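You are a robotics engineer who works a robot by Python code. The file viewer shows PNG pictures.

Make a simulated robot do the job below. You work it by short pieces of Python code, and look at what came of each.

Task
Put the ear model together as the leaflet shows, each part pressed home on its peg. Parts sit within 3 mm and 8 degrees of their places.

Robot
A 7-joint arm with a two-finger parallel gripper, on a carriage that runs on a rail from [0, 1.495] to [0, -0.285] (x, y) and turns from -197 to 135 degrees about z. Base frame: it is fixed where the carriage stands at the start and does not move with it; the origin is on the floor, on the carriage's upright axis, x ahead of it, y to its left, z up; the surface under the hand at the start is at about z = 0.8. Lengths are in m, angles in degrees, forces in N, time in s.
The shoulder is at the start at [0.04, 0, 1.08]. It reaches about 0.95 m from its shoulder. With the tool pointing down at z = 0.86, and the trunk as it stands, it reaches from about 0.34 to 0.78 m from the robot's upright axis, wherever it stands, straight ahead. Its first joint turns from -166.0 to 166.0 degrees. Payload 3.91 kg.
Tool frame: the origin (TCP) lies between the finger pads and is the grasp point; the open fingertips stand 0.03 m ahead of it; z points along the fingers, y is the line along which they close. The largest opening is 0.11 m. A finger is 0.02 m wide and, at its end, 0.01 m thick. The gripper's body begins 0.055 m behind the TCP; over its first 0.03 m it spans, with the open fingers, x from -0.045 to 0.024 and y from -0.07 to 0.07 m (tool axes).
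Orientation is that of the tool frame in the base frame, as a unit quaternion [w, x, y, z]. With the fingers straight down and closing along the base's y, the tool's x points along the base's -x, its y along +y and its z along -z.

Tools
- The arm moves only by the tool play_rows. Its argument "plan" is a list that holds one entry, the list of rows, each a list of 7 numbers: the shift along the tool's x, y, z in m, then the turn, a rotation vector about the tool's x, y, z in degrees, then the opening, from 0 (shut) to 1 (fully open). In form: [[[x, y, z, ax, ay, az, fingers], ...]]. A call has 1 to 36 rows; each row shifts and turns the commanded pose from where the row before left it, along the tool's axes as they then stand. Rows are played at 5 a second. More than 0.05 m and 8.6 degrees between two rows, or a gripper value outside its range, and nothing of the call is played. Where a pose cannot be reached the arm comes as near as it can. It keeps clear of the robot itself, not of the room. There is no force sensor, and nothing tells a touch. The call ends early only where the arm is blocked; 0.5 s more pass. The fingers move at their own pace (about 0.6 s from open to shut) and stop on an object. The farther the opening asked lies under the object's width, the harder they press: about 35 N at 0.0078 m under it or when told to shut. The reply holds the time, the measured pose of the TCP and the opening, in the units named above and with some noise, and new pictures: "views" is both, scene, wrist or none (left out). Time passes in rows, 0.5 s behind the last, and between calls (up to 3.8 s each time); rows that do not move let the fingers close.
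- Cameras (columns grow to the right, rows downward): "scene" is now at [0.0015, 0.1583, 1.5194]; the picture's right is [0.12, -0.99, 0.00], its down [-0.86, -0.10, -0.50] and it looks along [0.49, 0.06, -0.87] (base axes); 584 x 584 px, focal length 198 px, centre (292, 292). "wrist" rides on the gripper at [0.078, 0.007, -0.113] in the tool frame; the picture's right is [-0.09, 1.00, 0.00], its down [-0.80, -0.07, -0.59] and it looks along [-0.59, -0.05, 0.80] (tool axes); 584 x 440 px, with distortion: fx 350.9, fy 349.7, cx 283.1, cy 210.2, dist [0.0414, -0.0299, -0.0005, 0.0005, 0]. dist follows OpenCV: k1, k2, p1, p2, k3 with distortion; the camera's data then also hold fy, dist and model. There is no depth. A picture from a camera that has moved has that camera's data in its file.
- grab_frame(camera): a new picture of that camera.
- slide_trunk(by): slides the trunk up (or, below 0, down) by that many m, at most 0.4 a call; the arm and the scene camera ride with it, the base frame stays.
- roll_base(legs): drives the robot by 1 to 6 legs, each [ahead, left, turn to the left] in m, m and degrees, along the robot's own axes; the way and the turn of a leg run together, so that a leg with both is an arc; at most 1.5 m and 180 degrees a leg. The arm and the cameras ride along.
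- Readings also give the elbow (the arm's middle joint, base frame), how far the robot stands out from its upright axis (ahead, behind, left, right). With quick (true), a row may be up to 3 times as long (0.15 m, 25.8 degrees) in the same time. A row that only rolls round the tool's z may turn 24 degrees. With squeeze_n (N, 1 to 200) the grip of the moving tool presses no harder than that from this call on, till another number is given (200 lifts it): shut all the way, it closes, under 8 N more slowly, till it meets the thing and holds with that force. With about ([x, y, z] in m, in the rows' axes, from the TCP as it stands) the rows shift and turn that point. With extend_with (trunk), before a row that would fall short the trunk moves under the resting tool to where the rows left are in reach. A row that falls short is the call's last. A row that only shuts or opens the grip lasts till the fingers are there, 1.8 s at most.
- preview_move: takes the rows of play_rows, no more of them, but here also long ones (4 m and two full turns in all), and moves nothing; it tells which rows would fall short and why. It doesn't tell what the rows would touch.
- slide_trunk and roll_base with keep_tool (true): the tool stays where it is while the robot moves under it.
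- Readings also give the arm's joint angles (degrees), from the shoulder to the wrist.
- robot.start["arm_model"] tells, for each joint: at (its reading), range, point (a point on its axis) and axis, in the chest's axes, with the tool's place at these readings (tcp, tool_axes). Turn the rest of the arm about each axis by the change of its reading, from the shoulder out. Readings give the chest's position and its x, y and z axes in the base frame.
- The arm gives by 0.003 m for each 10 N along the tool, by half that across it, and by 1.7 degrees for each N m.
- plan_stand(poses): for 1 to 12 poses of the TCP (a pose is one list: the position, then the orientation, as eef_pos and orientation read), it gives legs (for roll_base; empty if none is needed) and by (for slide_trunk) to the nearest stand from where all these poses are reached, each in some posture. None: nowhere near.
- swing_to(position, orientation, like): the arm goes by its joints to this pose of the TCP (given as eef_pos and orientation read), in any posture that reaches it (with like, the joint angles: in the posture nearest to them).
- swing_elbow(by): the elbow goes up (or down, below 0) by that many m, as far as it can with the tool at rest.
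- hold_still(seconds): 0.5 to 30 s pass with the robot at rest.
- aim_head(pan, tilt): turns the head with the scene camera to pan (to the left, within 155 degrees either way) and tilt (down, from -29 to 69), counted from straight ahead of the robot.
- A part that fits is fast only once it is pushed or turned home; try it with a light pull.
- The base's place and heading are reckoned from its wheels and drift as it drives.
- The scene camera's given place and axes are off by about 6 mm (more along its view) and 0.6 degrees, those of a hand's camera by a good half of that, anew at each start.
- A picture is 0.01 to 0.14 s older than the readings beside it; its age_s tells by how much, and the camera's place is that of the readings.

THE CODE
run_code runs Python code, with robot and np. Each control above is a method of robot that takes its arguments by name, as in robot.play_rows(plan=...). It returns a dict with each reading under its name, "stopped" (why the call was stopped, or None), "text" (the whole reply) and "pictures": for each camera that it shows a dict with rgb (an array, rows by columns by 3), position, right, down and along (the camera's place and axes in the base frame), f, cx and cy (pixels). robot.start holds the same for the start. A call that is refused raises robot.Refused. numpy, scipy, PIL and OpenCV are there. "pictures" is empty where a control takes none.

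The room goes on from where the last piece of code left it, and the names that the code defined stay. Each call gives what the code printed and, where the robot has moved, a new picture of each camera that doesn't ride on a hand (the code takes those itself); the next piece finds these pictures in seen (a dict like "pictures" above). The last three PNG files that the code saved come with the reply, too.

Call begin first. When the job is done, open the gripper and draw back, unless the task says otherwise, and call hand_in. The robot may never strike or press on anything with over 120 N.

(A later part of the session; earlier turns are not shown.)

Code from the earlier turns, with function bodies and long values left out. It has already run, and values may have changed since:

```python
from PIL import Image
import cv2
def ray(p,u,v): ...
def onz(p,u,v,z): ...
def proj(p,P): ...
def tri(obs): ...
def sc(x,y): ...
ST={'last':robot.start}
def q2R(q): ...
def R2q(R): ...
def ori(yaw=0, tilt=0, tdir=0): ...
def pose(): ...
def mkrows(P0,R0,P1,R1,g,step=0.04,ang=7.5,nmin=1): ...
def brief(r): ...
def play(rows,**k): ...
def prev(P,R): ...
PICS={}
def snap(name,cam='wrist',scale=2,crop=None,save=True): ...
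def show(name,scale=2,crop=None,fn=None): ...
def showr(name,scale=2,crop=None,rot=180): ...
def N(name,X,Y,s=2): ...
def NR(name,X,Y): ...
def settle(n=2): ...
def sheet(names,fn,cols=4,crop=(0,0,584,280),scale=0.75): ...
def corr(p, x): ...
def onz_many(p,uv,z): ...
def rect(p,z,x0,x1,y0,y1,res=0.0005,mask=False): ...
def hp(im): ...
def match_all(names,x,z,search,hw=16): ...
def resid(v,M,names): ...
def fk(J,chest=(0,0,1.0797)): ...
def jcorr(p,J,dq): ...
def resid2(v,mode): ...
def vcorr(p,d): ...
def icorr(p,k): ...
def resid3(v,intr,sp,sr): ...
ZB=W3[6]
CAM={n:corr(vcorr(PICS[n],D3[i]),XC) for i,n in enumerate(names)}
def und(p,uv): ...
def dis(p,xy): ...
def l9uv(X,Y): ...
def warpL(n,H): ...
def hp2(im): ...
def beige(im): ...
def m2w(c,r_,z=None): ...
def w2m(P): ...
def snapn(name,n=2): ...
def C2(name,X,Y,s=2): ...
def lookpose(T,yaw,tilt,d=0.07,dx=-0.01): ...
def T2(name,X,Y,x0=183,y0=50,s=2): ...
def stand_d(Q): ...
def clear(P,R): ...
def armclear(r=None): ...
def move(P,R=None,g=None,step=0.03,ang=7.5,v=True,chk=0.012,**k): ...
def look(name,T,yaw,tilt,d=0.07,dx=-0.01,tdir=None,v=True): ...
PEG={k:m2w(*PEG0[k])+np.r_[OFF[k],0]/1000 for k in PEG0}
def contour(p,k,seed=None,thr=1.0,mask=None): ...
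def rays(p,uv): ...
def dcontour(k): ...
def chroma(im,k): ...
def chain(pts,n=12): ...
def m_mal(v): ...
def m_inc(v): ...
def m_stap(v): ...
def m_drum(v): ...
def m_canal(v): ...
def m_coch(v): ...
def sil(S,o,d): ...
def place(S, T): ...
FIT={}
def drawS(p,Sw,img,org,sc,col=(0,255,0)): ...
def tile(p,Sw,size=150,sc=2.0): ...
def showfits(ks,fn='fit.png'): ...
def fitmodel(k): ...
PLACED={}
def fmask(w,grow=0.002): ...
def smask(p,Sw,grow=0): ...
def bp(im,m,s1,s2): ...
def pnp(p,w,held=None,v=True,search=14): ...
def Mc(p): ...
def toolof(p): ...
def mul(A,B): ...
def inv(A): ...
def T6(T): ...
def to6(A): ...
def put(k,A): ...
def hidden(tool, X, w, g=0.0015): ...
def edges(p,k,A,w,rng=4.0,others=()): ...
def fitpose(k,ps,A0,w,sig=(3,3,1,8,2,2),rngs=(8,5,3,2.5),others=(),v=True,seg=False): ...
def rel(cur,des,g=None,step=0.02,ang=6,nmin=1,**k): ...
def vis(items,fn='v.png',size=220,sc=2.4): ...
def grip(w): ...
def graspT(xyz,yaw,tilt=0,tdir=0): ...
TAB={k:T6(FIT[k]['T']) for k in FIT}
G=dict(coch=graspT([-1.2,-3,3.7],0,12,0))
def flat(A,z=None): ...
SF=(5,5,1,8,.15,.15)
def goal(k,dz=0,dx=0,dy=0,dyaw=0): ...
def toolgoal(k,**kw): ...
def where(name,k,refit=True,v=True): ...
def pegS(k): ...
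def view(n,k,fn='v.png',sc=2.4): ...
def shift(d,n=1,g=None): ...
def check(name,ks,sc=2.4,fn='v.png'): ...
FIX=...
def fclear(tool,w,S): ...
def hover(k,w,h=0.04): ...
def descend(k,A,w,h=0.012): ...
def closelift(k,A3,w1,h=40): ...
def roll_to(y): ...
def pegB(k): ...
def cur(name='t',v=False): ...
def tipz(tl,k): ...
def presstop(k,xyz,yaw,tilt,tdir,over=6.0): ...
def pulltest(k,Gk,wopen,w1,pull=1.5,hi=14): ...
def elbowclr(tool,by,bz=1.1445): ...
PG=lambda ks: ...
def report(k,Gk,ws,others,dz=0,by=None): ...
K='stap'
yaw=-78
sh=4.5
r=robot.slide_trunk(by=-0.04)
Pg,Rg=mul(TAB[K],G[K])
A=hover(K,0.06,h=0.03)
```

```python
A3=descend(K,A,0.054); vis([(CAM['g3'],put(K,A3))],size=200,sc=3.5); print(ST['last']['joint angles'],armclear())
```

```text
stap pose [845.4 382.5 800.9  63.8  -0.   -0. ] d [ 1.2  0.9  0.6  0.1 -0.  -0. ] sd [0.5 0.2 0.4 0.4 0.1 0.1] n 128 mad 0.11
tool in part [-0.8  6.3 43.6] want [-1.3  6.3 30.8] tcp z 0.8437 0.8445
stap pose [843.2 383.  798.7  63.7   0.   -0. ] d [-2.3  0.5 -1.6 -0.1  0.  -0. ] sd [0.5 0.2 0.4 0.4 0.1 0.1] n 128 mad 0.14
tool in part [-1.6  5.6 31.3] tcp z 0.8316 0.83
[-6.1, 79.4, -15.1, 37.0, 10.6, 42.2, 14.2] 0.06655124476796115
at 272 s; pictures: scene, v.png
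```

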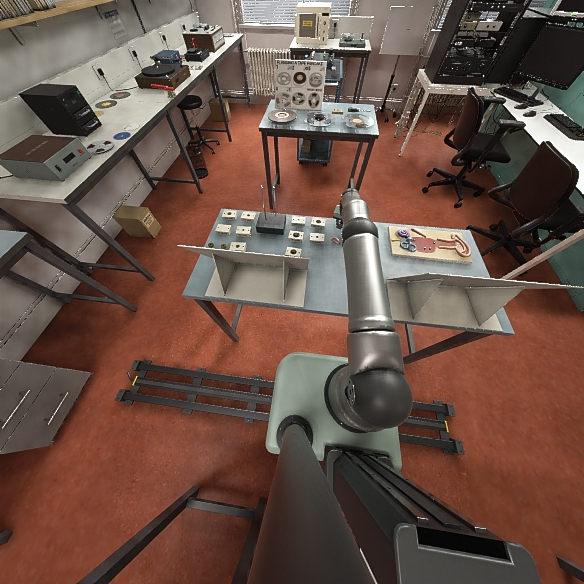

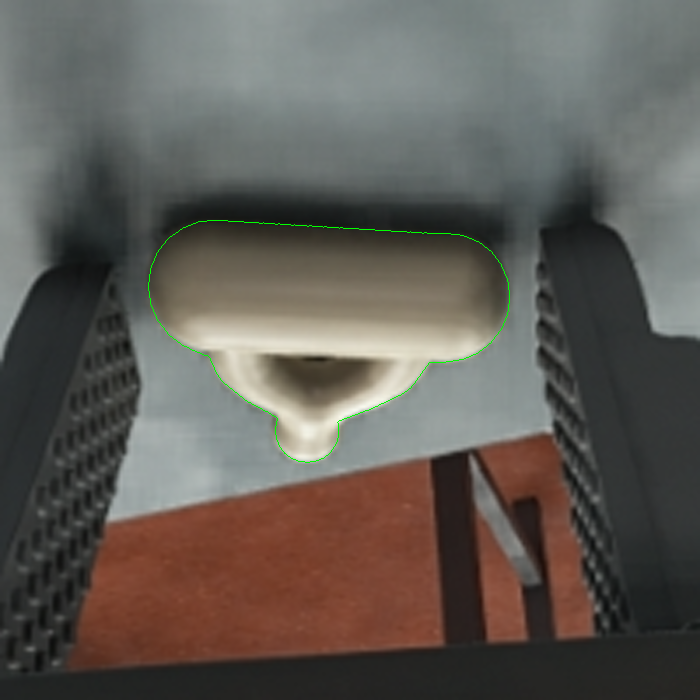

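```python
HAND=closelift(K,A3,0.046); print(to6(inv(HAND))[:3])
vis([(CAM['g4'],put(K,mul(toolof(CAM['g4']),HAND))),(CAM['g5'],put(K,mul(toolof(CAM['g5']),HAND)))],size=180,sc=4)
```

```text
grip 0.0458
grip 0.0438
stap pose [846.9 382.5 800.6  62.2  -0.1  -0.2] d [ 1.  -0.7 -0.1 -1.5  0.3  0.1] sd [0.5 0.3 0.4 0.7 0.7 0.5] n 103 mad 0.11
stap pose [845.3 381.4 839.2  62.7   0.2  -0.2] d [ 0.  -0.1 -0.   0.5  0.3 -0.1] sd [0.5 0.3 0.4 0.7 0.7 0.5] n 102 mad 0.09
0.0438
[-1.2177  7.0414 31.3958]
at 277 s; pictures: scene, v.png
```

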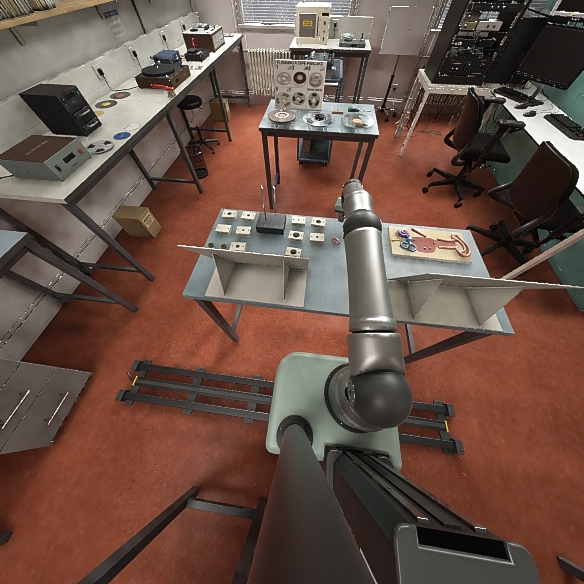

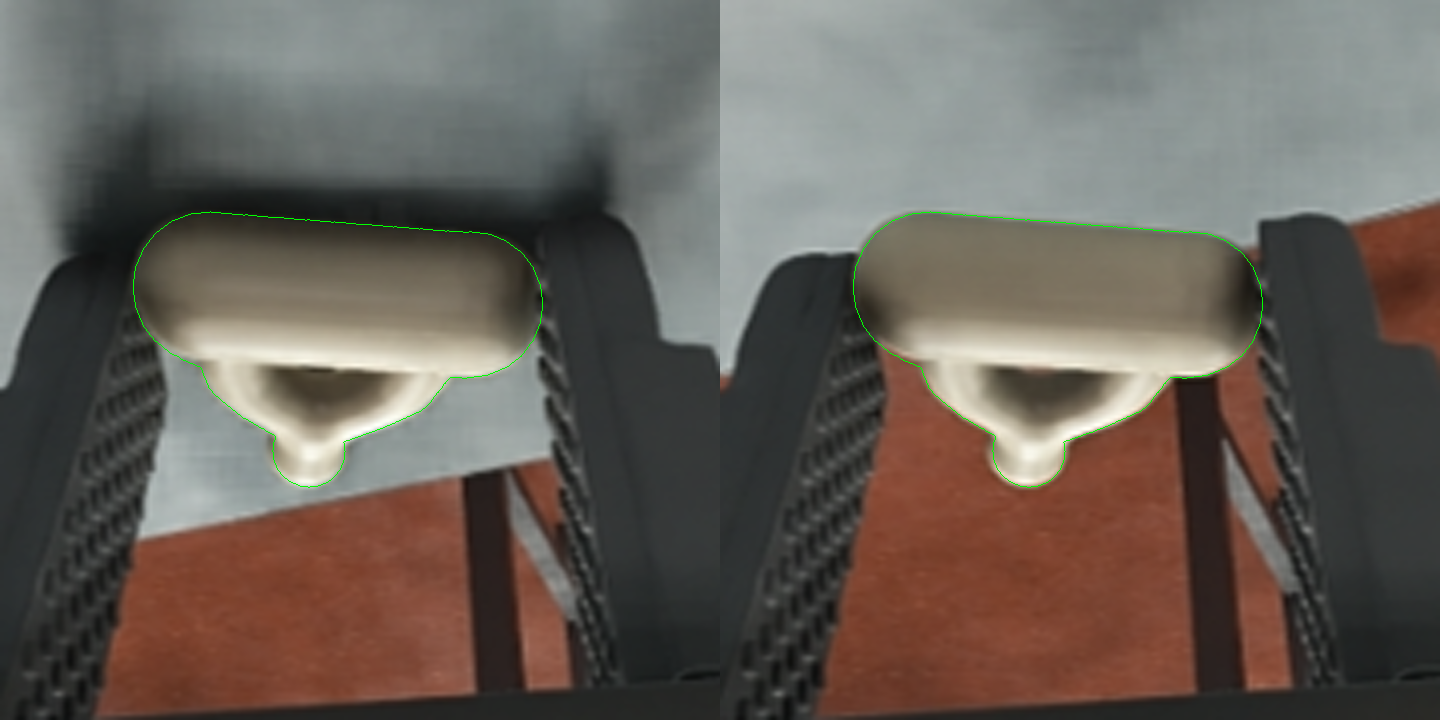

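```python
report(K,inv(HAND),[44,48],['coch','canal'])
Pt,Rt=toolgoal(K,dz=50); print(Pt)
move([0.78,0.36,0.91],step=0.02)
r=robot.slide_trunk(by=0.04); ST['last']=r; print(r['trunk travel left (down, up)'],r['chest position'])
move([0.73,0.30,0.94],Rt,step=0.02,ang=6)
r=robot.swing_elbow(by=0.05); ST['last']=r; print(r['joint angles'],armclear())
roll_to(0.13)
move(Pt,Rt,step=0.02); r=robot.swing_elbow(by=0.03); ST['last']=r
tl=where('h0',K); view('h0',K)
```

```text
w 44 self [-1.1 -0.7] fix [53.  26.2] pegs [23.5 73.6] ('coch', [42.5, 3.0]) ('canal', [3.1, 14.4])
  w 48 self [0.9 1.3] fix [54.  24.9] pegs [22.  75.6] ('coch', [44.3, 2.8]) ('canal', [2.4, 16.1])
  elbow (0.026, np.float64(0.714))
[0.764  0.0484 0.9035]
t 277.9 err [ 1.9 -1.3 -0.3] w 0.0438 J [-6.9, 59.4, -14.0, 65.9, 10.1, 33.2, 9.2] clr hand 0.197 arm 0.102 
[-0.59, 0.0] [-0.0, 0.3819, 1.1432]
t 281.5 err [ 1.4  0.2 -0.1] w 0.0438 J [-18.0, 67.4, -39.9, 61.5, 17.3, 53.8, 68.9] clr hand 0.179 arm 0.097 
[-8.0, 62.8, -17.5, 61.5, -8.6, 52.6, 82.4] 0.1199189149385233
base [-0.0022, 0.1302, 0.5] None arm 0.066
t 286.3 err [0.2 1.4 0.8] w 0.0438 J [-6.3, 72.4, -17.2, 47.1, -7.7, 57.1, 82.7] clr hand 0.166 arm 0.040 
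pnp shift [ 0.35 -1.56 -0.31] rot [-0.03  0.13  0.07] n 14418 ncc 0.98 sd [0.23 0.13 0.16]
h0 part-goal (rigid) [ 0.5 -1.3 51.4  0.  -0.2  0.2] w 0.0438 arm 0.040
   refit [ 0.6 -1.4 51.1  0.1 -0.5 -0. ]
at 287 s; pictures: scene, v.png
```

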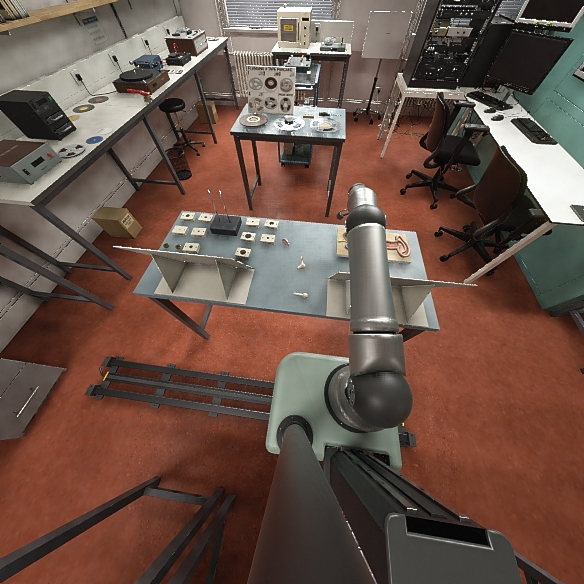

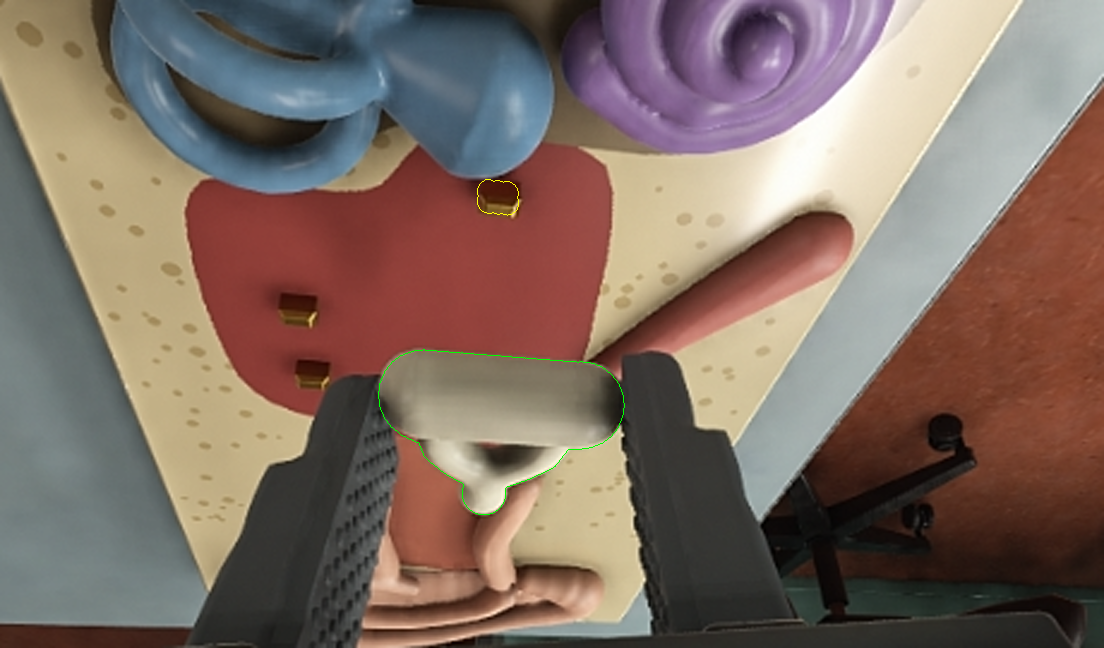

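```python
rel(tl,toolgoal(K,dz=22),step=0.01); settle(1); tl=where('h1',K,v=False)
rel(tl,toolgoal(K,dz=10),step=0.005); settle(1); tl=where('h2',K,v=False)
rel(tl,toolgoal(K,dz=8.5),step=0.005); settle(1); tl=where('h3',K)
view('h3',K,'v0.png')
e=to6(mul(tl,HAND))[:3]-PEG[K]*1000
shift([-e[0]*.7,-e[1]*.7,5.5-e[2]],3); tl=where('h4',K,v=False)
shift([0,0,-2],2); tl=where('h4',K,v=False)
view('h4',K)
```

```text
h1 part-goal (rigid) [-0.  -0.2 20.9  0.  -0.2  0.2] w 0.0438 arm 0.032
   refit [ 0.1 -0.5 20.6  0.1 -0.4 -0.8]
h2 part-goal (rigid) [-0.   0.1 11.   0.   0.4 -0.3] w 0.0437 arm 0.030
   refit [-0.  -0.  10.7  0.2  0.2 -1.3]
pnp shift [-0.08 -1.05  0.86] rot [-0.06  0.1   0.05] n 9989 ncc 0.93 sd [0.27 0.13 0.23]
h3 part-goal (rigid) [ 0.   0.   8.3  0.  -0.2  0.2] w 0.0437 arm 0.028
   refit [ 0.1 -0.   8.  -0.1 -0.4 -0.9]
h4 part-goal (rigid) [-0.1 -0.   6.  -0.  -0.2  0.2] w 0.0437 arm 0.028
   refit [-0.   0.2  5.9 -0.1 -0.5 -0.9]
h4 part-goal (rigid) [-0.1 -0.4  3.3  0.  -0.4  0.1] w 0.0437 arm 0.026
   refit [ 0.  -0.2  3.2 -0.3 -0.7 -0.6]
at 293 s; pictures: scene, v0.png, v.png
```

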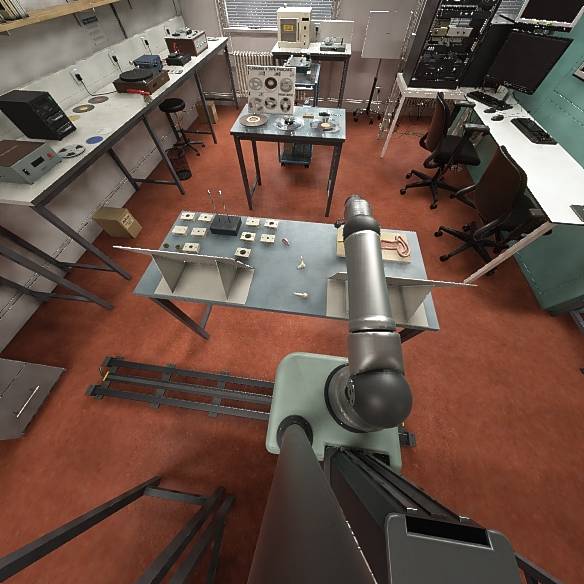

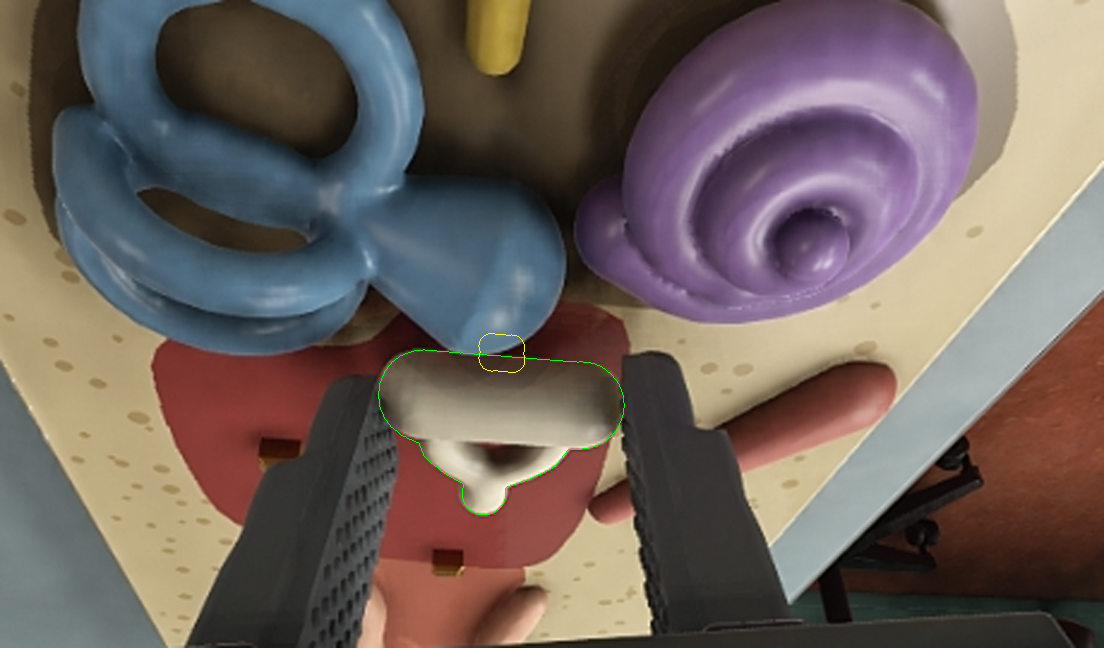

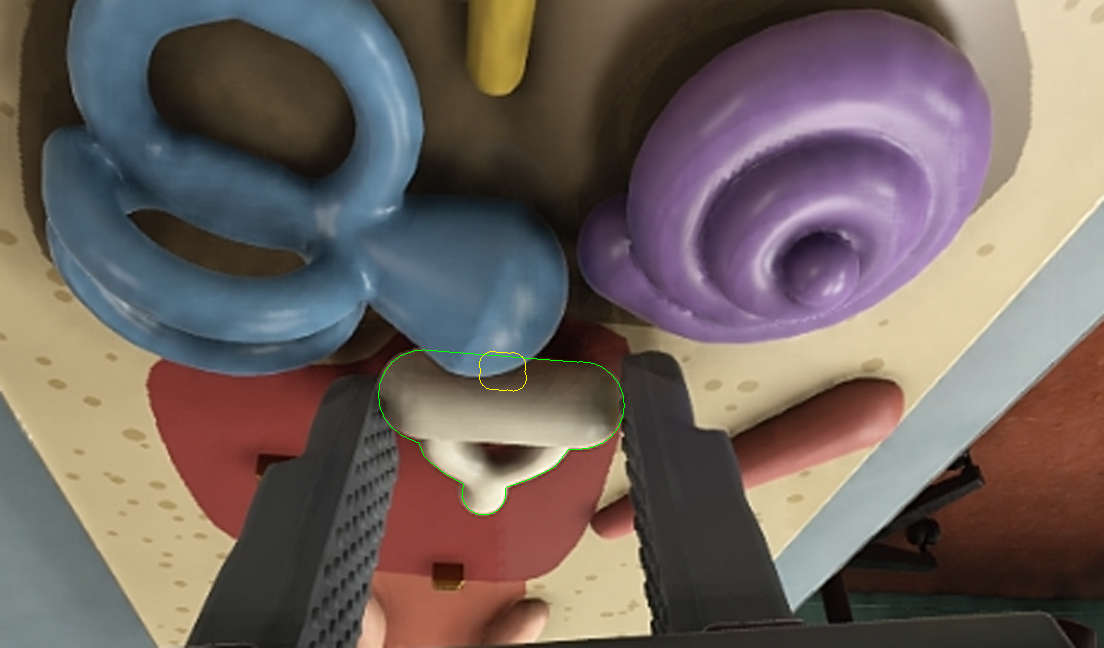

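```python
def seat(k,z_now,over=6.0,pull=1.5):
    shift([0,0,-(z_now-1.0)],2); tl=where('h5',k,v=False)
    shift([0,0,-2],2); tl=where('h5',k,v=False)
    shift([0,0,-(over-1)],4); settle(2); tl=where('h5',k,v=False); z=(to6(mul(tl,HAND))[2]-ZB*1000)
    up=z+over; shift([0,0,up],4); tl=where('h6',k,v=False)
    shift([0,0,pull],2); settle(1); print('pull',pull); tl=where('h6',k,v=False)
    shift([0,0,-pull-0.5],2); view('h6',k)
seat(K,3.4)
```

```text
h5 part-goal (rigid) [-0.1 -0.5  0.8 -0.  -0.4  0.1] w 0.0437 arm 0.025
   refit [ 0.  -0.3  0.6 -0.4 -0.7 -0.5]
h5 part-goal (rigid) [-0.1 -0.4 -1.   0.  -0.4  0.1] w 0.0437 arm 0.024
   refit [ 0.1 -0.2 -1.1 -0.5 -0.8 -0.2]
h5 part-goal (rigid) [ 0.2 -0.7 -1.   0.  -0.5  0. ] w 0.0437 arm 0.024
   refit [ 0.4 -0.5 -1.2 -0.5 -0.6 -0.4]
h6 part-goal (rigid) [ 0.2 -0.7 -1.   0.  -0.4  0. ] w 0.0437 arm 0.024
   refit [ 0.4 -0.6 -1.3 -0.5 -0.5 -0.2]
pull 1.5
h6 part-goal (rigid) [ 0.2 -0.7 -1.1  0.  -0.3 -0.1] w 0.0437 arm 0.025
   refit [ 0.4 -0.5 -1.2 -0.4 -0.4 -0.2]
at 300 s; pictures: scene, v.png
```

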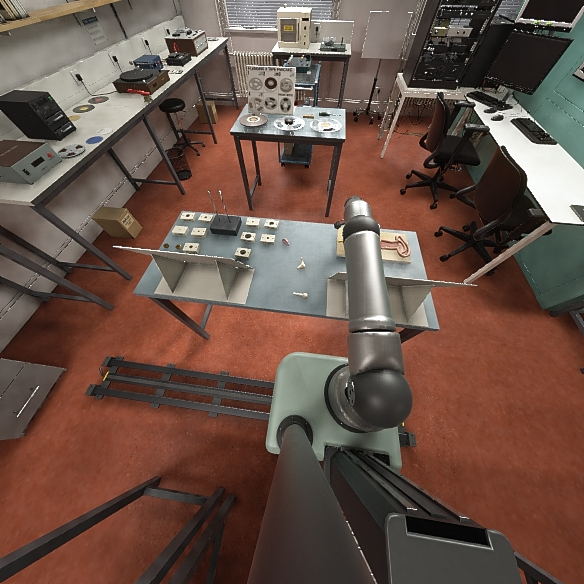

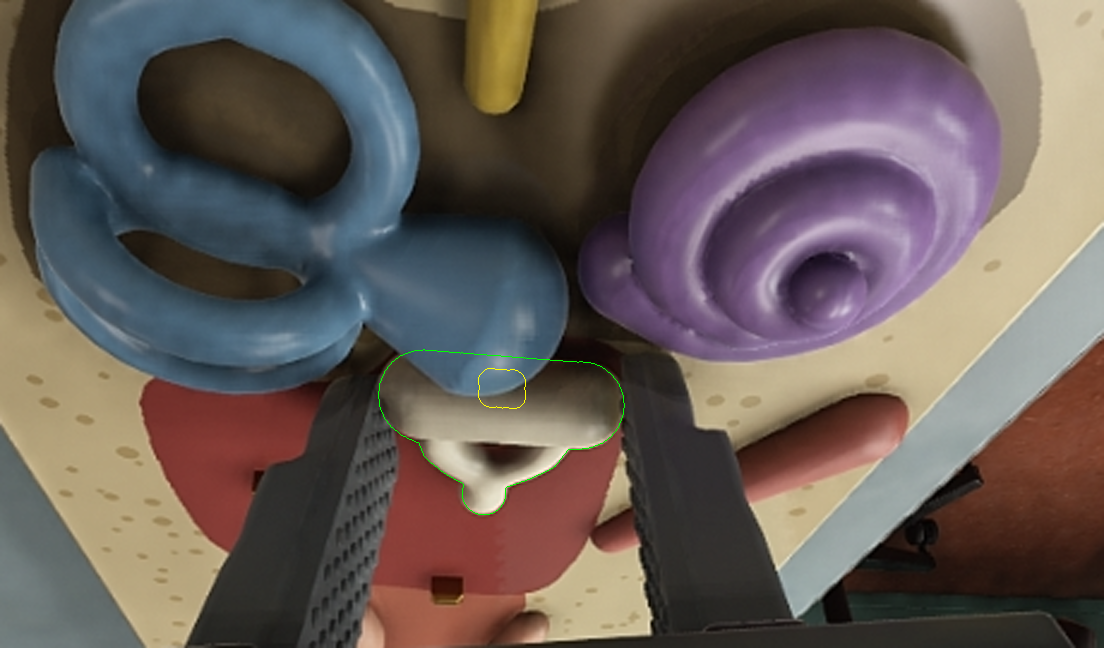

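```python
grip(0.049); shift([0,0,8],2); shift([0,0,42],4); PLACED[K]=np.r_[PEG[K]*1000,0,0,0]
snapn('h7'); check('h7',['stap','canal','coch'])
K='drum'
for off,tilt,x,z in[(-13,8,0,3),(-13,8,0,6),(-13,12,0,9),(-13,8,0,12)]:
    Gk=graspT([0,0,z],off,tilt,off); print(off,tilt,z,'pick',elbowclr(mul(TAB[K],Gk),0.39)); report(K,Gk,[18.4,24],['coch','canal','stap'])
print(FIT[K]['v'].round(1))
```

```text
grip 0.0488
pnp shift [ 0.21 -1.79  0.58] rot [-0.07  0.09  0.01] n 16675 ncc 0.94 sd [0.23 0.12 0.17]
stap off goal [ 0.2  0.6 -0.4 -0.4 -0.3 -0.8]
canal off goal [ 0.5  0.5 -0.7  0.8  0.1  0.4]
coch off goal [-0.3  0.6  0.3 -0.7  0.  -0.2]
-13 8 3 pick (0.112, np.float64(0.678))
  w 18.4 self [ 0.1 -0.1] fix [ 3.9 26.2] pegs [37.8 28.4] ('coch', [126.3, 89.6]) ('canal', [100.5, 69.0]) ('stap', [59.5, 24.5])
  w 24 self [2.9 2.7] fix [ 2.8 25.1] pegs [39.7 28.4] ('coch', [129.1, 86.8]) ('canal', [103.0, 66.8]) ('stap', [62.3, 22.0])
  elbow (0.042, np.float64(0.694))
-13 8 6 pick (0.113, np.float64(0.677))
  w 18.4 self [ 0.1 -0.1] fix [ 4.2 27. ] pegs [38.1 28.8] ('coch', [126.3, 90.0]) ('canal', [100.7, 69.5]) ('stap', [59.5, 25.8])
  w 24 self [2.9 2.7] fix [ 3.2 25.1] pegs [40.  28.8] ('coch', [129.1, 87.2]) ('canal', [103.2, 67.3]) ('stap', [62.3, 23.4])
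  elbow (0.043, np.float64(0.694))
-13 12 9 pick (0.118, np.float64(0.668))
  w 18.4 self [0.3 0.2] fix [ 4.5 27.6] pegs [38.2 29. ] ('coch', [126.4, 90.5]) ('canal', [100.7, 69.4]) ('stap', [59.6, 27.0])
  w 24 self [3.1 2.9] fix [ 3.5 25.7] pegs [40.1 29. ] ('coch', [129.1, 87.8]) ('canal', [103.2, 67.3]) ('stap', [62.4, 24.7])
  elbow (0.051, np.float64(0.678))
-13 8 12 pick (0.114, np.float64(0.677))
  w 18.4 self [1.5 1.4] fix [ 5.3 28. ] pegs [38.8 29.7] ('coch', [126.5, 91.0]) ('canal', [101.1, 70.9]) ('stap', [59.9, 29.1])
  w 24 self [4.  3.9] fix [ 4.4 26.2] pegs [40.6 29.7] ('coch', [129.2, 88.3]) ('canal', [103.5, 68.7]) ('stap', [62.6, 26.9])
  elbow (0.045, np.float64(0.693))
[-19.    4.4   5.2   6.4  -0.4   0.2   6.6   9.2  18.2  -4.1   4.8   6.5
  18.4   6.7  16.8   4.2]
at 303 s; pictures: scene, v.png
```

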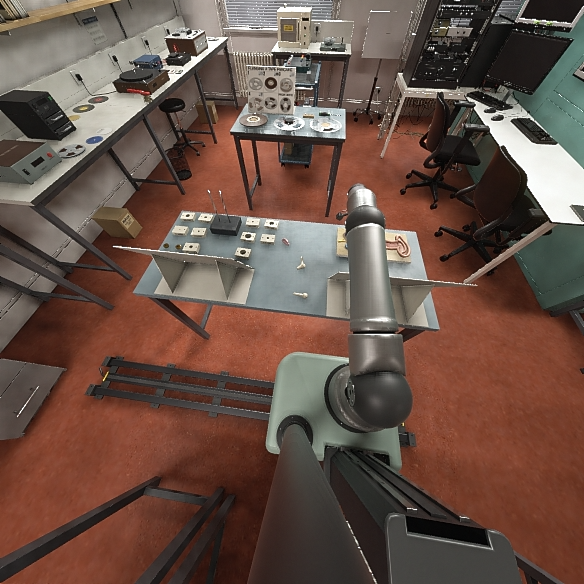

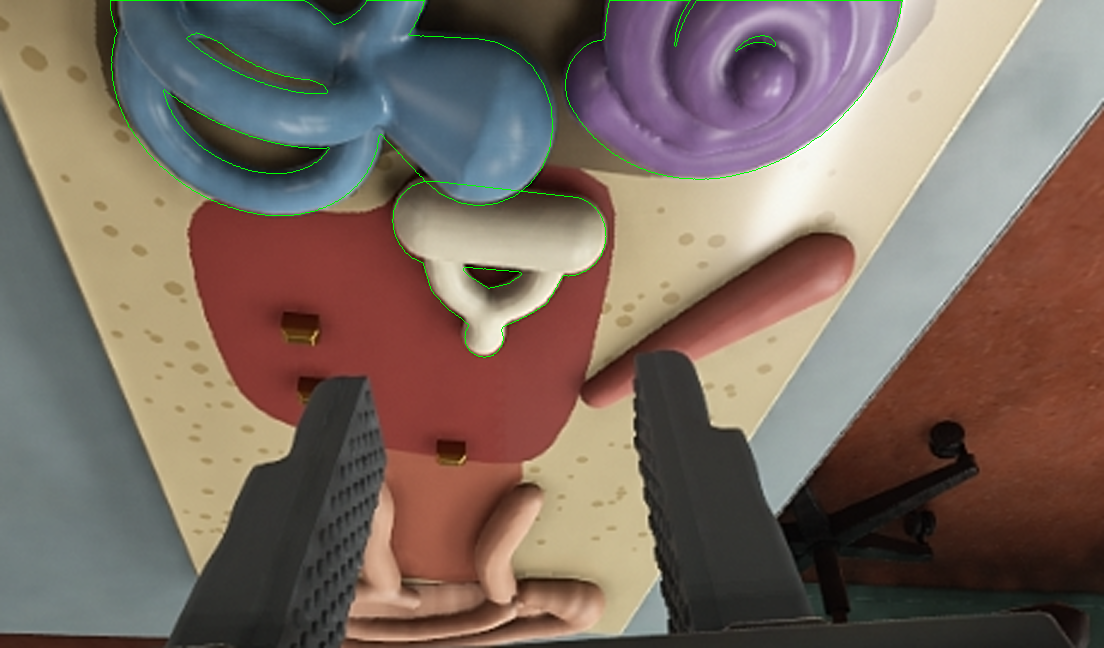

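```python
move([0.71,0.11,0.95],ori(-45,5,0),g=1.0)
roll_to(0.38)
TD=[0.7282,0.4209,0.812]
look('e1',TD,-36,10,d=0.07)
look('e2',TD,54,-22,d=0.075)
move([0.72,0.40,0.90],ori(110))
look('e3',TD,144,10,d=0.07)
As=[fitpose('drum',[CAM[n]],flat(TAB['drum'],0.8003),0.11,sig=SF) for n in['e1','e2','e3']]
ts=[]
for n,A in zip(['e1','e2','e3'],As):
    m=proj(CAM[n],A[0]+[0,0,0.012])[0]; t=cv2.resize(cv2.getRectSubPix(CAM[n]['rgb'],(130,130),tuple(map(float,m))),None,fx=4,fy=4,interpolation=cv2.INTER_CUBIC); ts.append(t)
Image.fromarray(np.hstack(ts)).save('v.png')
def lcrop(n,X,Y,crop,sc,size=50):
    W_=(crop[2]-crop[0])*sc;H_=(crop[3]-crop[1])*sc; u=crop[0]+(W_-X)/sc;v_=crop[1]+(H_-Y)/sc
    return cv2.resize(cv2.getRectSubPix(PICS[n]['rgb'],(size,size),(u,v_)),(400,400),interpolation=cv2.INTER_LANCZOS4)[::-1,::-1]
Image.fromarray(np.clip(np.hstack([lcrop('l7',591,171,(100,0,480,260),3),lcrop('l7',448,420,(100,0,480,260),3),lcrop('l8',135,535,(100,0,480,260),3),lcrop('l9',540,348,(130,0,450,200),4)])*1.3,0,255).astype(np.uint8)).save('v0.png')
```

```text
t 305.1 err [-1.1  0.2 -1.5] w 0.11 J [3.6, 55.4, 2.9, 69.7, -2.8, 49.5, 45.1] clr hand 0.164 arm 0.083 
base [0.0011, 0.3831, 0.4] None arm 0.150
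t 308.9 err [ 1.2 -1.3  3.1] w 0.11 J [-6.5, 61.2, -1.2, 70.7, -8.7, 40.8, 48.5] clr hand 0.131 arm 0.115 
t 311.8 err [-7.1 -1.7 -0.6] w 0.11 J [-6.6, 89.8, 7.2, 11.1, -18.7, 92.2, -27.7] clr hand 0.138 arm 0.039 
t 314.6 err [-0.3  0.1 -0.1] w 0.11 J [11.3, 67.5, 27.2, 58.5, -29.7, 60.2, -93.7] clr hand 0.147 arm 0.133 
t 316.2 err [ 1.   0.5 -0.1] w 0.11 J [6.5, 85.6, 36.0, 23.4, -29.7, 82.8, -137.7] clr hand 0.188 arm 0.105 
drum pose [728.3 422.7 801.3  66.1   0.    0. ] d [ 0.1  1.9  1.  -0.9  0.   0. ] sd [0.4 0.3 0.7 0.6 0.1 0.1] n 99 mad 0.21
drum pose [728.9 421.8 800.6  66.7  -0.   -0. ] d [ 0.7  1.   0.3 -0.3 -0.  -0. ] sd [0.2 0.2 0.8 0.4 0.1 0.1] n 92 mad 0.15
drum pose [728.7 422.2 800.   67.9  -0.    0. ] d [ 0.5  1.3 -0.3  0.8 -0.   0. ] sd [0.3 0.3 0.6 0.5 0.1 0.1] n 98 mad 0.08
at 316 s; pictures: scene, v.png, v0.png
```

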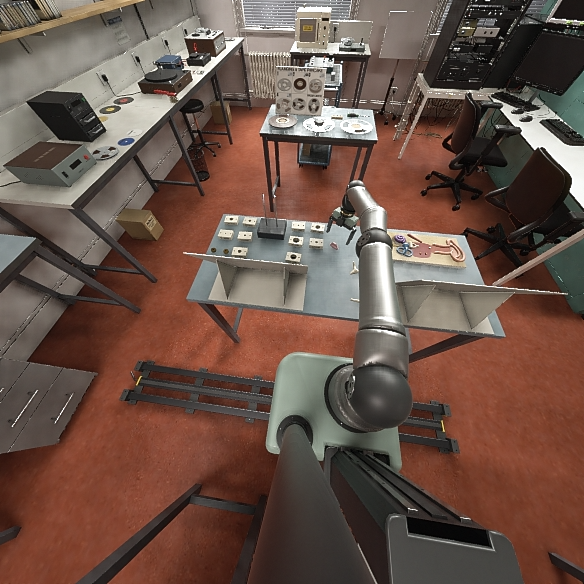

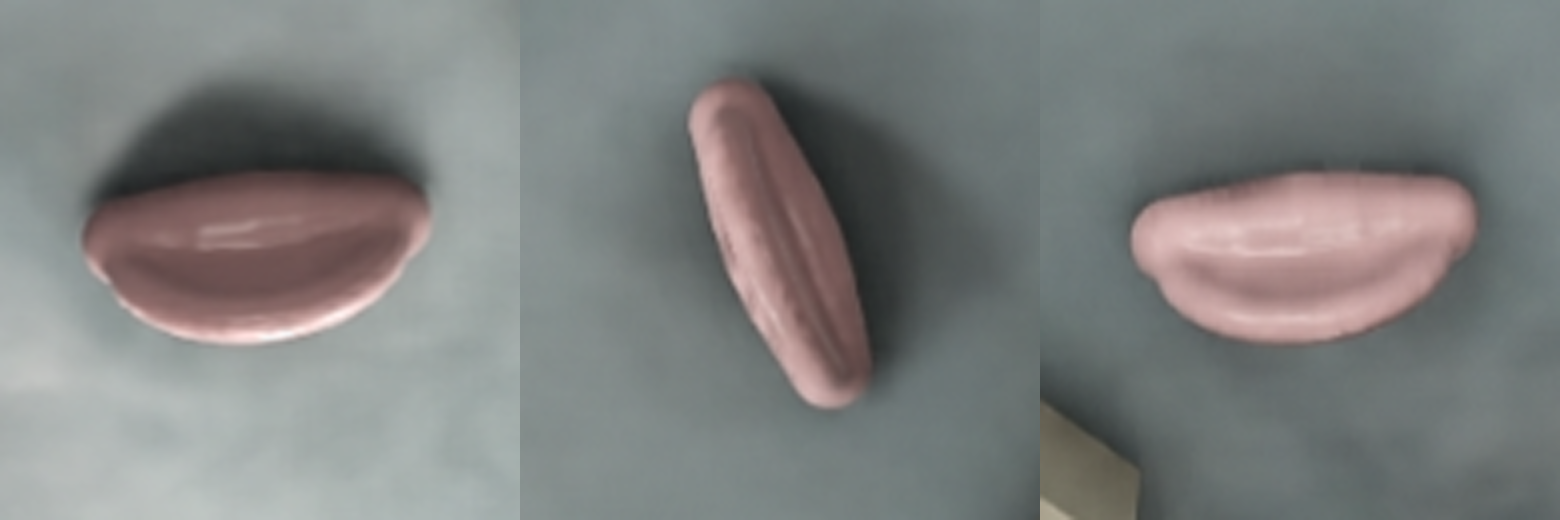

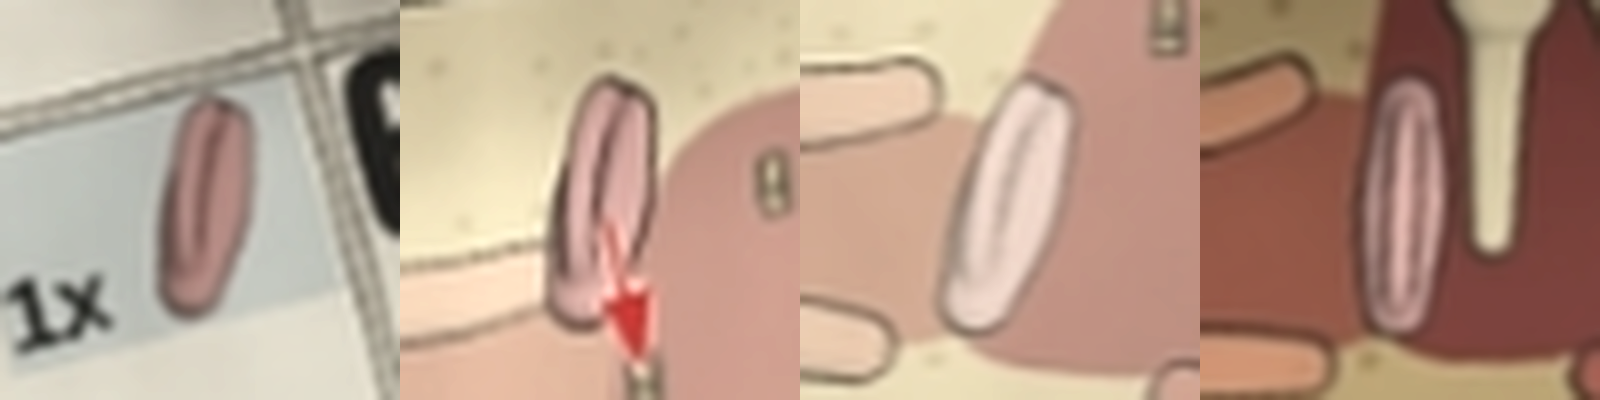

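```python
K='drum'; G[K]=graspT([-1.5,0.4,3.3],-13,8,-13); TAB[K]=flat(As[2],0.8003)
move([0.72,0.41,0.91],ori(100))
A=hover(K,0.04,h=0.035)
A3=descend(K,A,0.028); vis([(CAM['g3'],put(K,A3))],size=200,sc=3.5)
```

```text
t 318.3 err [-1.1  0.1 -1. ] w 0.11 J [10.4, 66.6, 26.7, 59.3, -28.6, 59.8, -83.5] clr hand 0.178 arm 0.138 
t 320.1 err [ 0.9 -0.4  0.1] w 0.0399 J [10.1, 65.3, 21.3, 62.7, -16.1, 50.1, -45.9] clr hand 0.150 arm 0.139 
t 321.0 err [ 0.9 -0.5  0.7] w 0.0399 J [9.4, 68.0, 20.3, 62.0, -16.8, 47.8, -45.7] clr hand 0.138 arm 0.137 
drum pose [727.5 420.4 800.4  66.8  -0.    0. ] d [-1.2 -1.8  0.1 -1.  -0.   0. ] sd [0.3 0.3 0.7 0.4 0.1 0.1] n 99 mad 0.10
drum pose [726.5 421.  800.2  66.9  -0.   -0. ] d [-1.1  0.6 -0.1  0.1 -0.  -0. ] sd [0.3 0.4 0.7 0.4 0.1 0.1] n 105 mad 0.15
tool in part [-4.8  1.2 43. ] want [-5.3  1.3 31. ] tcp z 0.8423 0.8432
drum pose [727.3 421.3 800.4  67.   -0.   -0. ] d [ 0.8  0.3  0.1  0.  -0.  -0. ] sd [0.3 0.4 0.6 0.4 0.1 0.1] n 108 mad 0.13
tool in part [-4.9  1.9 31.6] tcp z 0.8311 0.832
at 324 s; pictures: scene, v.png
```

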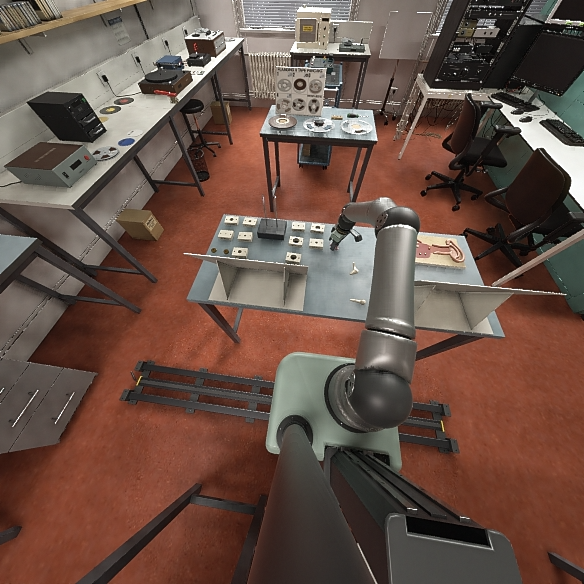

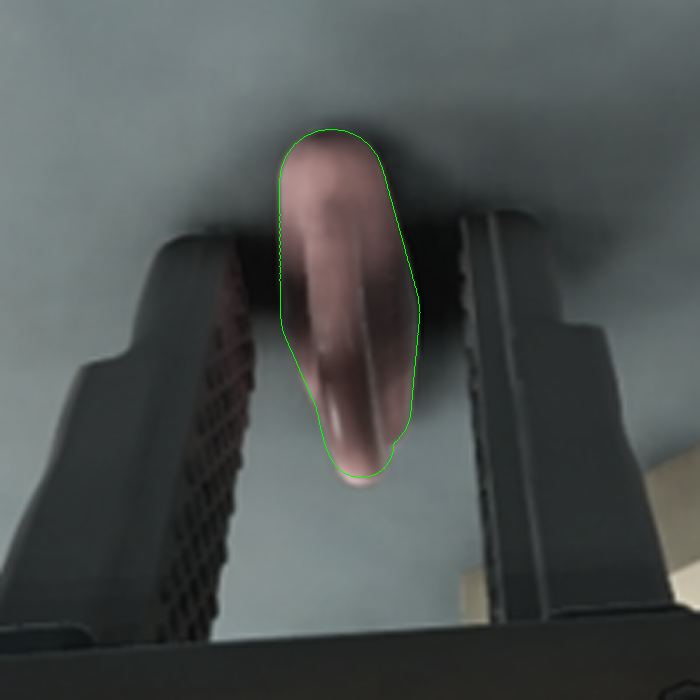

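```python
shift([0,0,-0.5]); snapn('g3'); A3=fitpose(K,[CAM['g3']],flat(A3,0.8003),0.028,sig=SF); H3=mul(inv(toolof(CAM['g3'])),A3)
HAND=closelift(K,A3,0.019); print(to6(inv(HAND))[:3],to6(inv(H3))[:3],to6(mul(inv(H3),HAND)).round(1))
vis([(CAM['g4'],put(K,mul(toolof(CAM['g4']),HAND))),(CAM['g5'],put(K,mul(toolof(CAM['g5']),HAND)))],size=180,sc=4)
```

```text
drum pose [727.4 421.4 800.4  66.8  -0.   -0. ] d [ 0.1  0.1  0.1 -0.1 -0.  -0. ] sd [0.3 0.3 0.6 0.4 0.1 0.1] n 108 mad 0.12
grip 0.0191
grip 0.016
drum pose [726.5 421.3 799.8  68.5  -0.5  -0.8] d [-0.4  1.   0.1  1.8 -0.4 -0.8] sd [0.5 0.5 0.5 1.  1.3 1.3] n 49 mad 0.11
drum pose [726.8 422.1 839.8  68.8  -0.2  -0.8] d [0.1 0.  0.1 0.1 0.  0. ] sd [0.4 0.5 0.5 0.9 1.3 1.2] n 49 mad 0.05
0.016
[-5.7503  0.9074 31.4479] [-5.013   1.8228 31.6046] [ 0.8  0.7  0.2  1.9 -0.8  0. ]
at 329 s; pictures: scene, v.png
```

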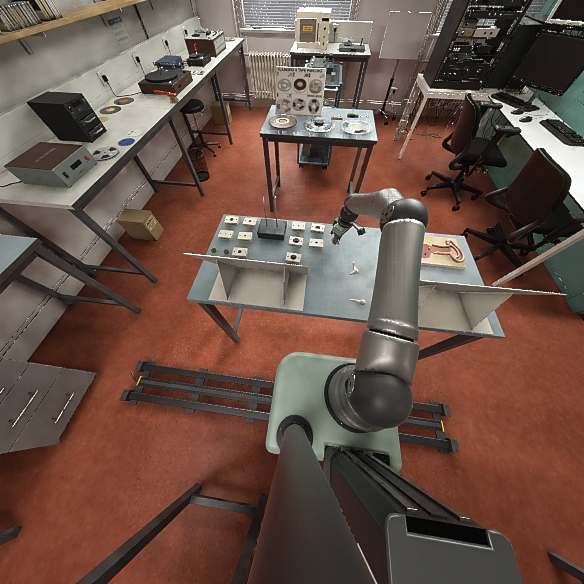

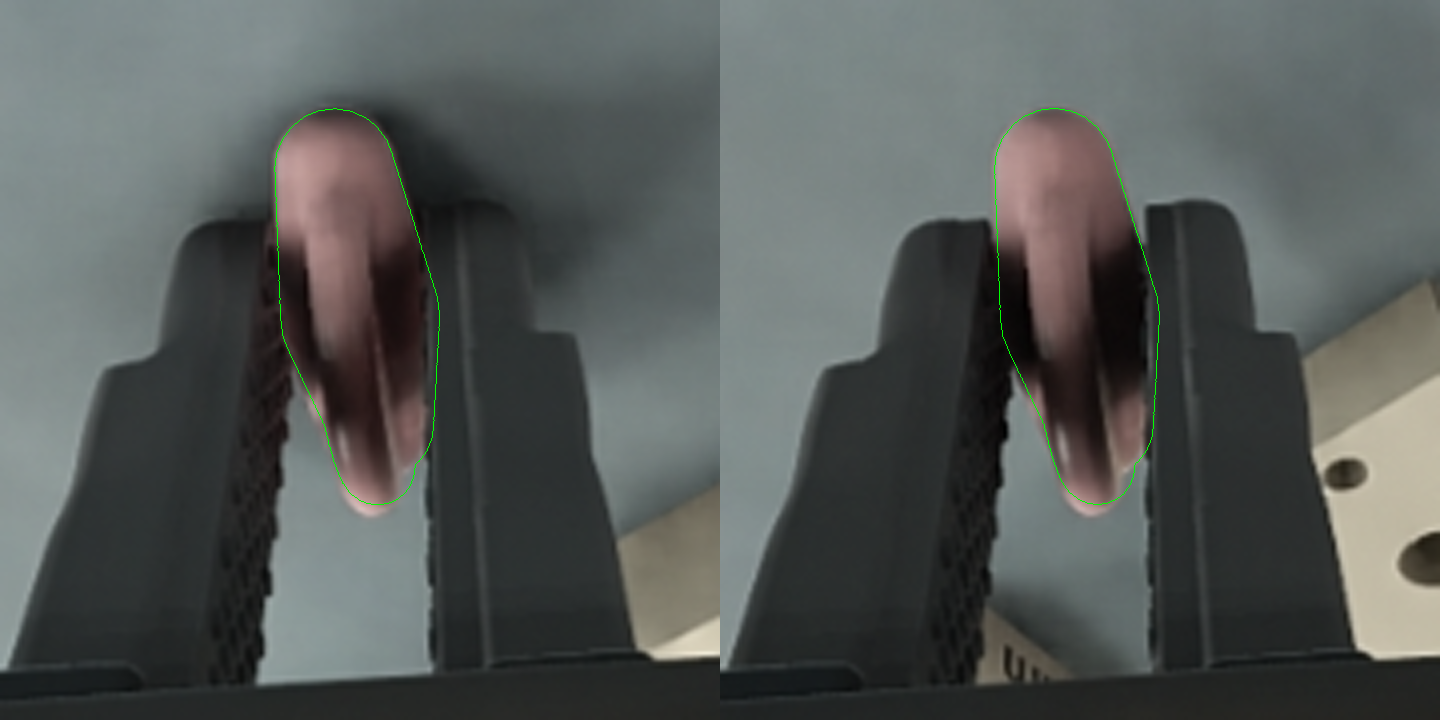

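```python
hidden.__defaults__=(0.0002,)
B=fitpose(K,[CAM['g5']],mul(toolof(CAM['g5']),H3),0.0168,sig=(1,1,.4,3,1,1),rngs=(4,3,2.5)); HAND=mul(inv(toolof(CAM['g5'])),B); print(to6(inv(HAND))[:3],to6(mul(inv(H3),HAND)).round(1),'centre in tool',(HAND[0]+HAND[1].apply([-0.0004,0.00015,0.0066]))*1000)
vis([(CAM['g5'],put(K,B))],'v0.png',size=180,sc=4)
Pt,Rt=toolgoal(K,dz=45); print(Pt)
move([0.72,0.39,0.92]); move([0.72,0.36,0.94],Rt)
roll_to(-0.04)
move(Pt,Rt,step=0.02); r=robot.swing_elbow(by=0.03); ST['last']=r
tl=where('h0',K); view('h0',K)
```

```text
drum pose [726.9 421.9 839.8  68.3  -0.3  -0.3] d [-0.3  0.8  0.1  1.4 -0.4 -0.3] sd [0.3 0.3 0.4 0.6 0.8 0.9] n 71 mad 0.11
[-5.7666  1.1728 31.5066] [ 0.6  0.6  0.1  1.4 -0.4  0.2] centre in tool [-1.9357 -0.0053 25.4252]
[ 0.7541 -0.0498  0.8986]
t 329.4 err [ 0.6  0.  -1.4] w 0.016 J [12.6, 62.3, 21.3, 64.9, -15.4, 51.2, -47.5] clr hand 0.142 arm 0.140 
t 331.8 err [-0.5 -1.3  2.6] w 0.016 J [2.3, 56.4, 0.7, 69.4, -2.6, 46.2, 14.5] clr hand 0.173 arm 0.146 
base [-0.0014, -0.0364, 0.4] None arm 0.083
t 336.0 err [ 1.6  0.3 -0.2] w 0.016 J [1.5, 66.4, 0.7, 56.2, -2.5, 49.4, 14.8] clr hand 0.168 arm 0.056 
pnp shift [-0.51  0.3   0.29] rot [ 0.   -0.06  0.02] n 10988 ncc 0.96 sd [0.29 0.32 0.21]
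h0 part-goal (rigid) [ 1.2 -0.8 45.   0.1 -0.3 -0. ] w 0.016 arm 0.056
   refit [ 1.  -1.  45.5 -0.5 -1.3 -0.3]
at 337 s; pictures: scene, v0.png, v.png
```

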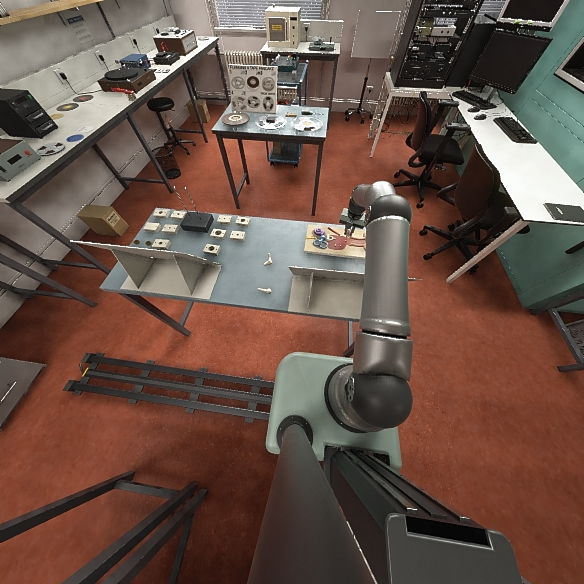

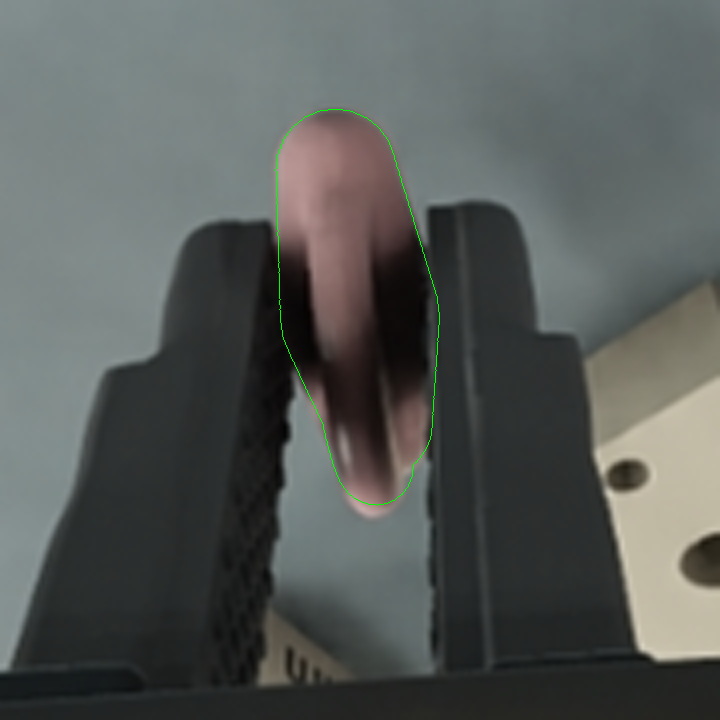

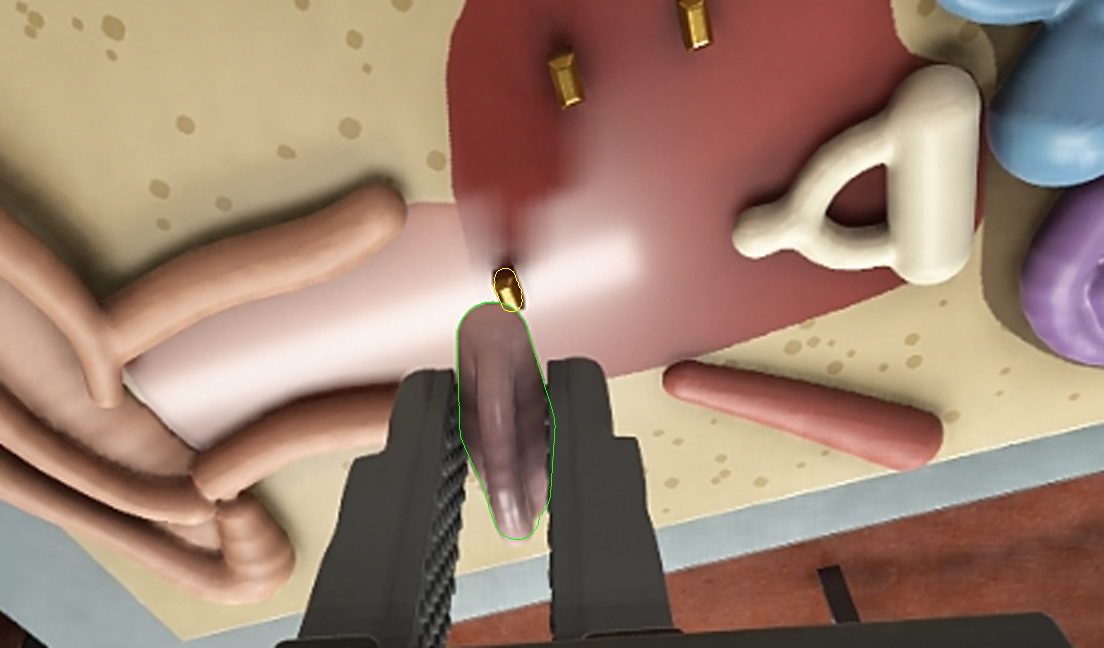

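```python
def lower(k,tl):
    rel(tl,toolgoal(k,dz=22),step=0.01); settle(1); tl=where('h1',k,v=False)
    rel(tl,toolgoal(k,dz=10),step=0.005); settle(1); tl=where('h2',k,v=False)
    rel(tl,toolgoal(k,dz=8.5),step=0.005); settle(1); tl=where('h3',k)
    e=to6(mul(tl,HAND))[:3]-PEG[k]*1000
    shift([-e[0]*.7,-e[1]*.7,5.5-e[2]],3); tl=where('h4',k,v=False)
    shift([0,0,-2.5],2); print('asked 3.0'); tl=where('h4',k,v=False)
    view('h4',k); return tl
tl=lower(K,tl)
```

```text
h1 part-goal (rigid) [ 0.2  0.9 22.5  0.1  0.2  0. ] w 0.016 arm 0.050
   refit [ 0.   0.8 23.  -0.4 -0.8 -0.5]
h2 part-goal (rigid) [ 0.1  0.2 10.3  0.1  0.2  0.1] w 0.016 arm 0.047
   refit [-0.2  0.  10.8 -0.4 -0.6 -0. ]
pnp shift [-1.   -0.22  1.14] rot [-0.06  0.   -0.06] n 12088 ncc 0.86 sd [0.16 0.2  0.15]
h3 part-goal (rigid) [ 0.2 -0.2  8.8 -0.4 -0.3 -0. ] w 0.016 arm 0.047
   refit [-0.  -0.3  9.3 -0.8 -1.1 -0.2]
h4 part-goal (rigid) [-0.8 -0.4  5.7 -0.4 -0.2  0. ] w 0.016 arm 0.046
   refit [-1.  -0.4  6.1 -0.7 -1.1 -0.2]
asked 3.0
h4 part-goal (rigid) [ 0.4 -0.1  2.8 -0.4 -0.3 -0. ] w 0.016 arm 0.045
   refit [ 0.2 -0.1  3.3 -0.5 -0.9 -0.1]
at 342 s; pictures: scene, v.png
```

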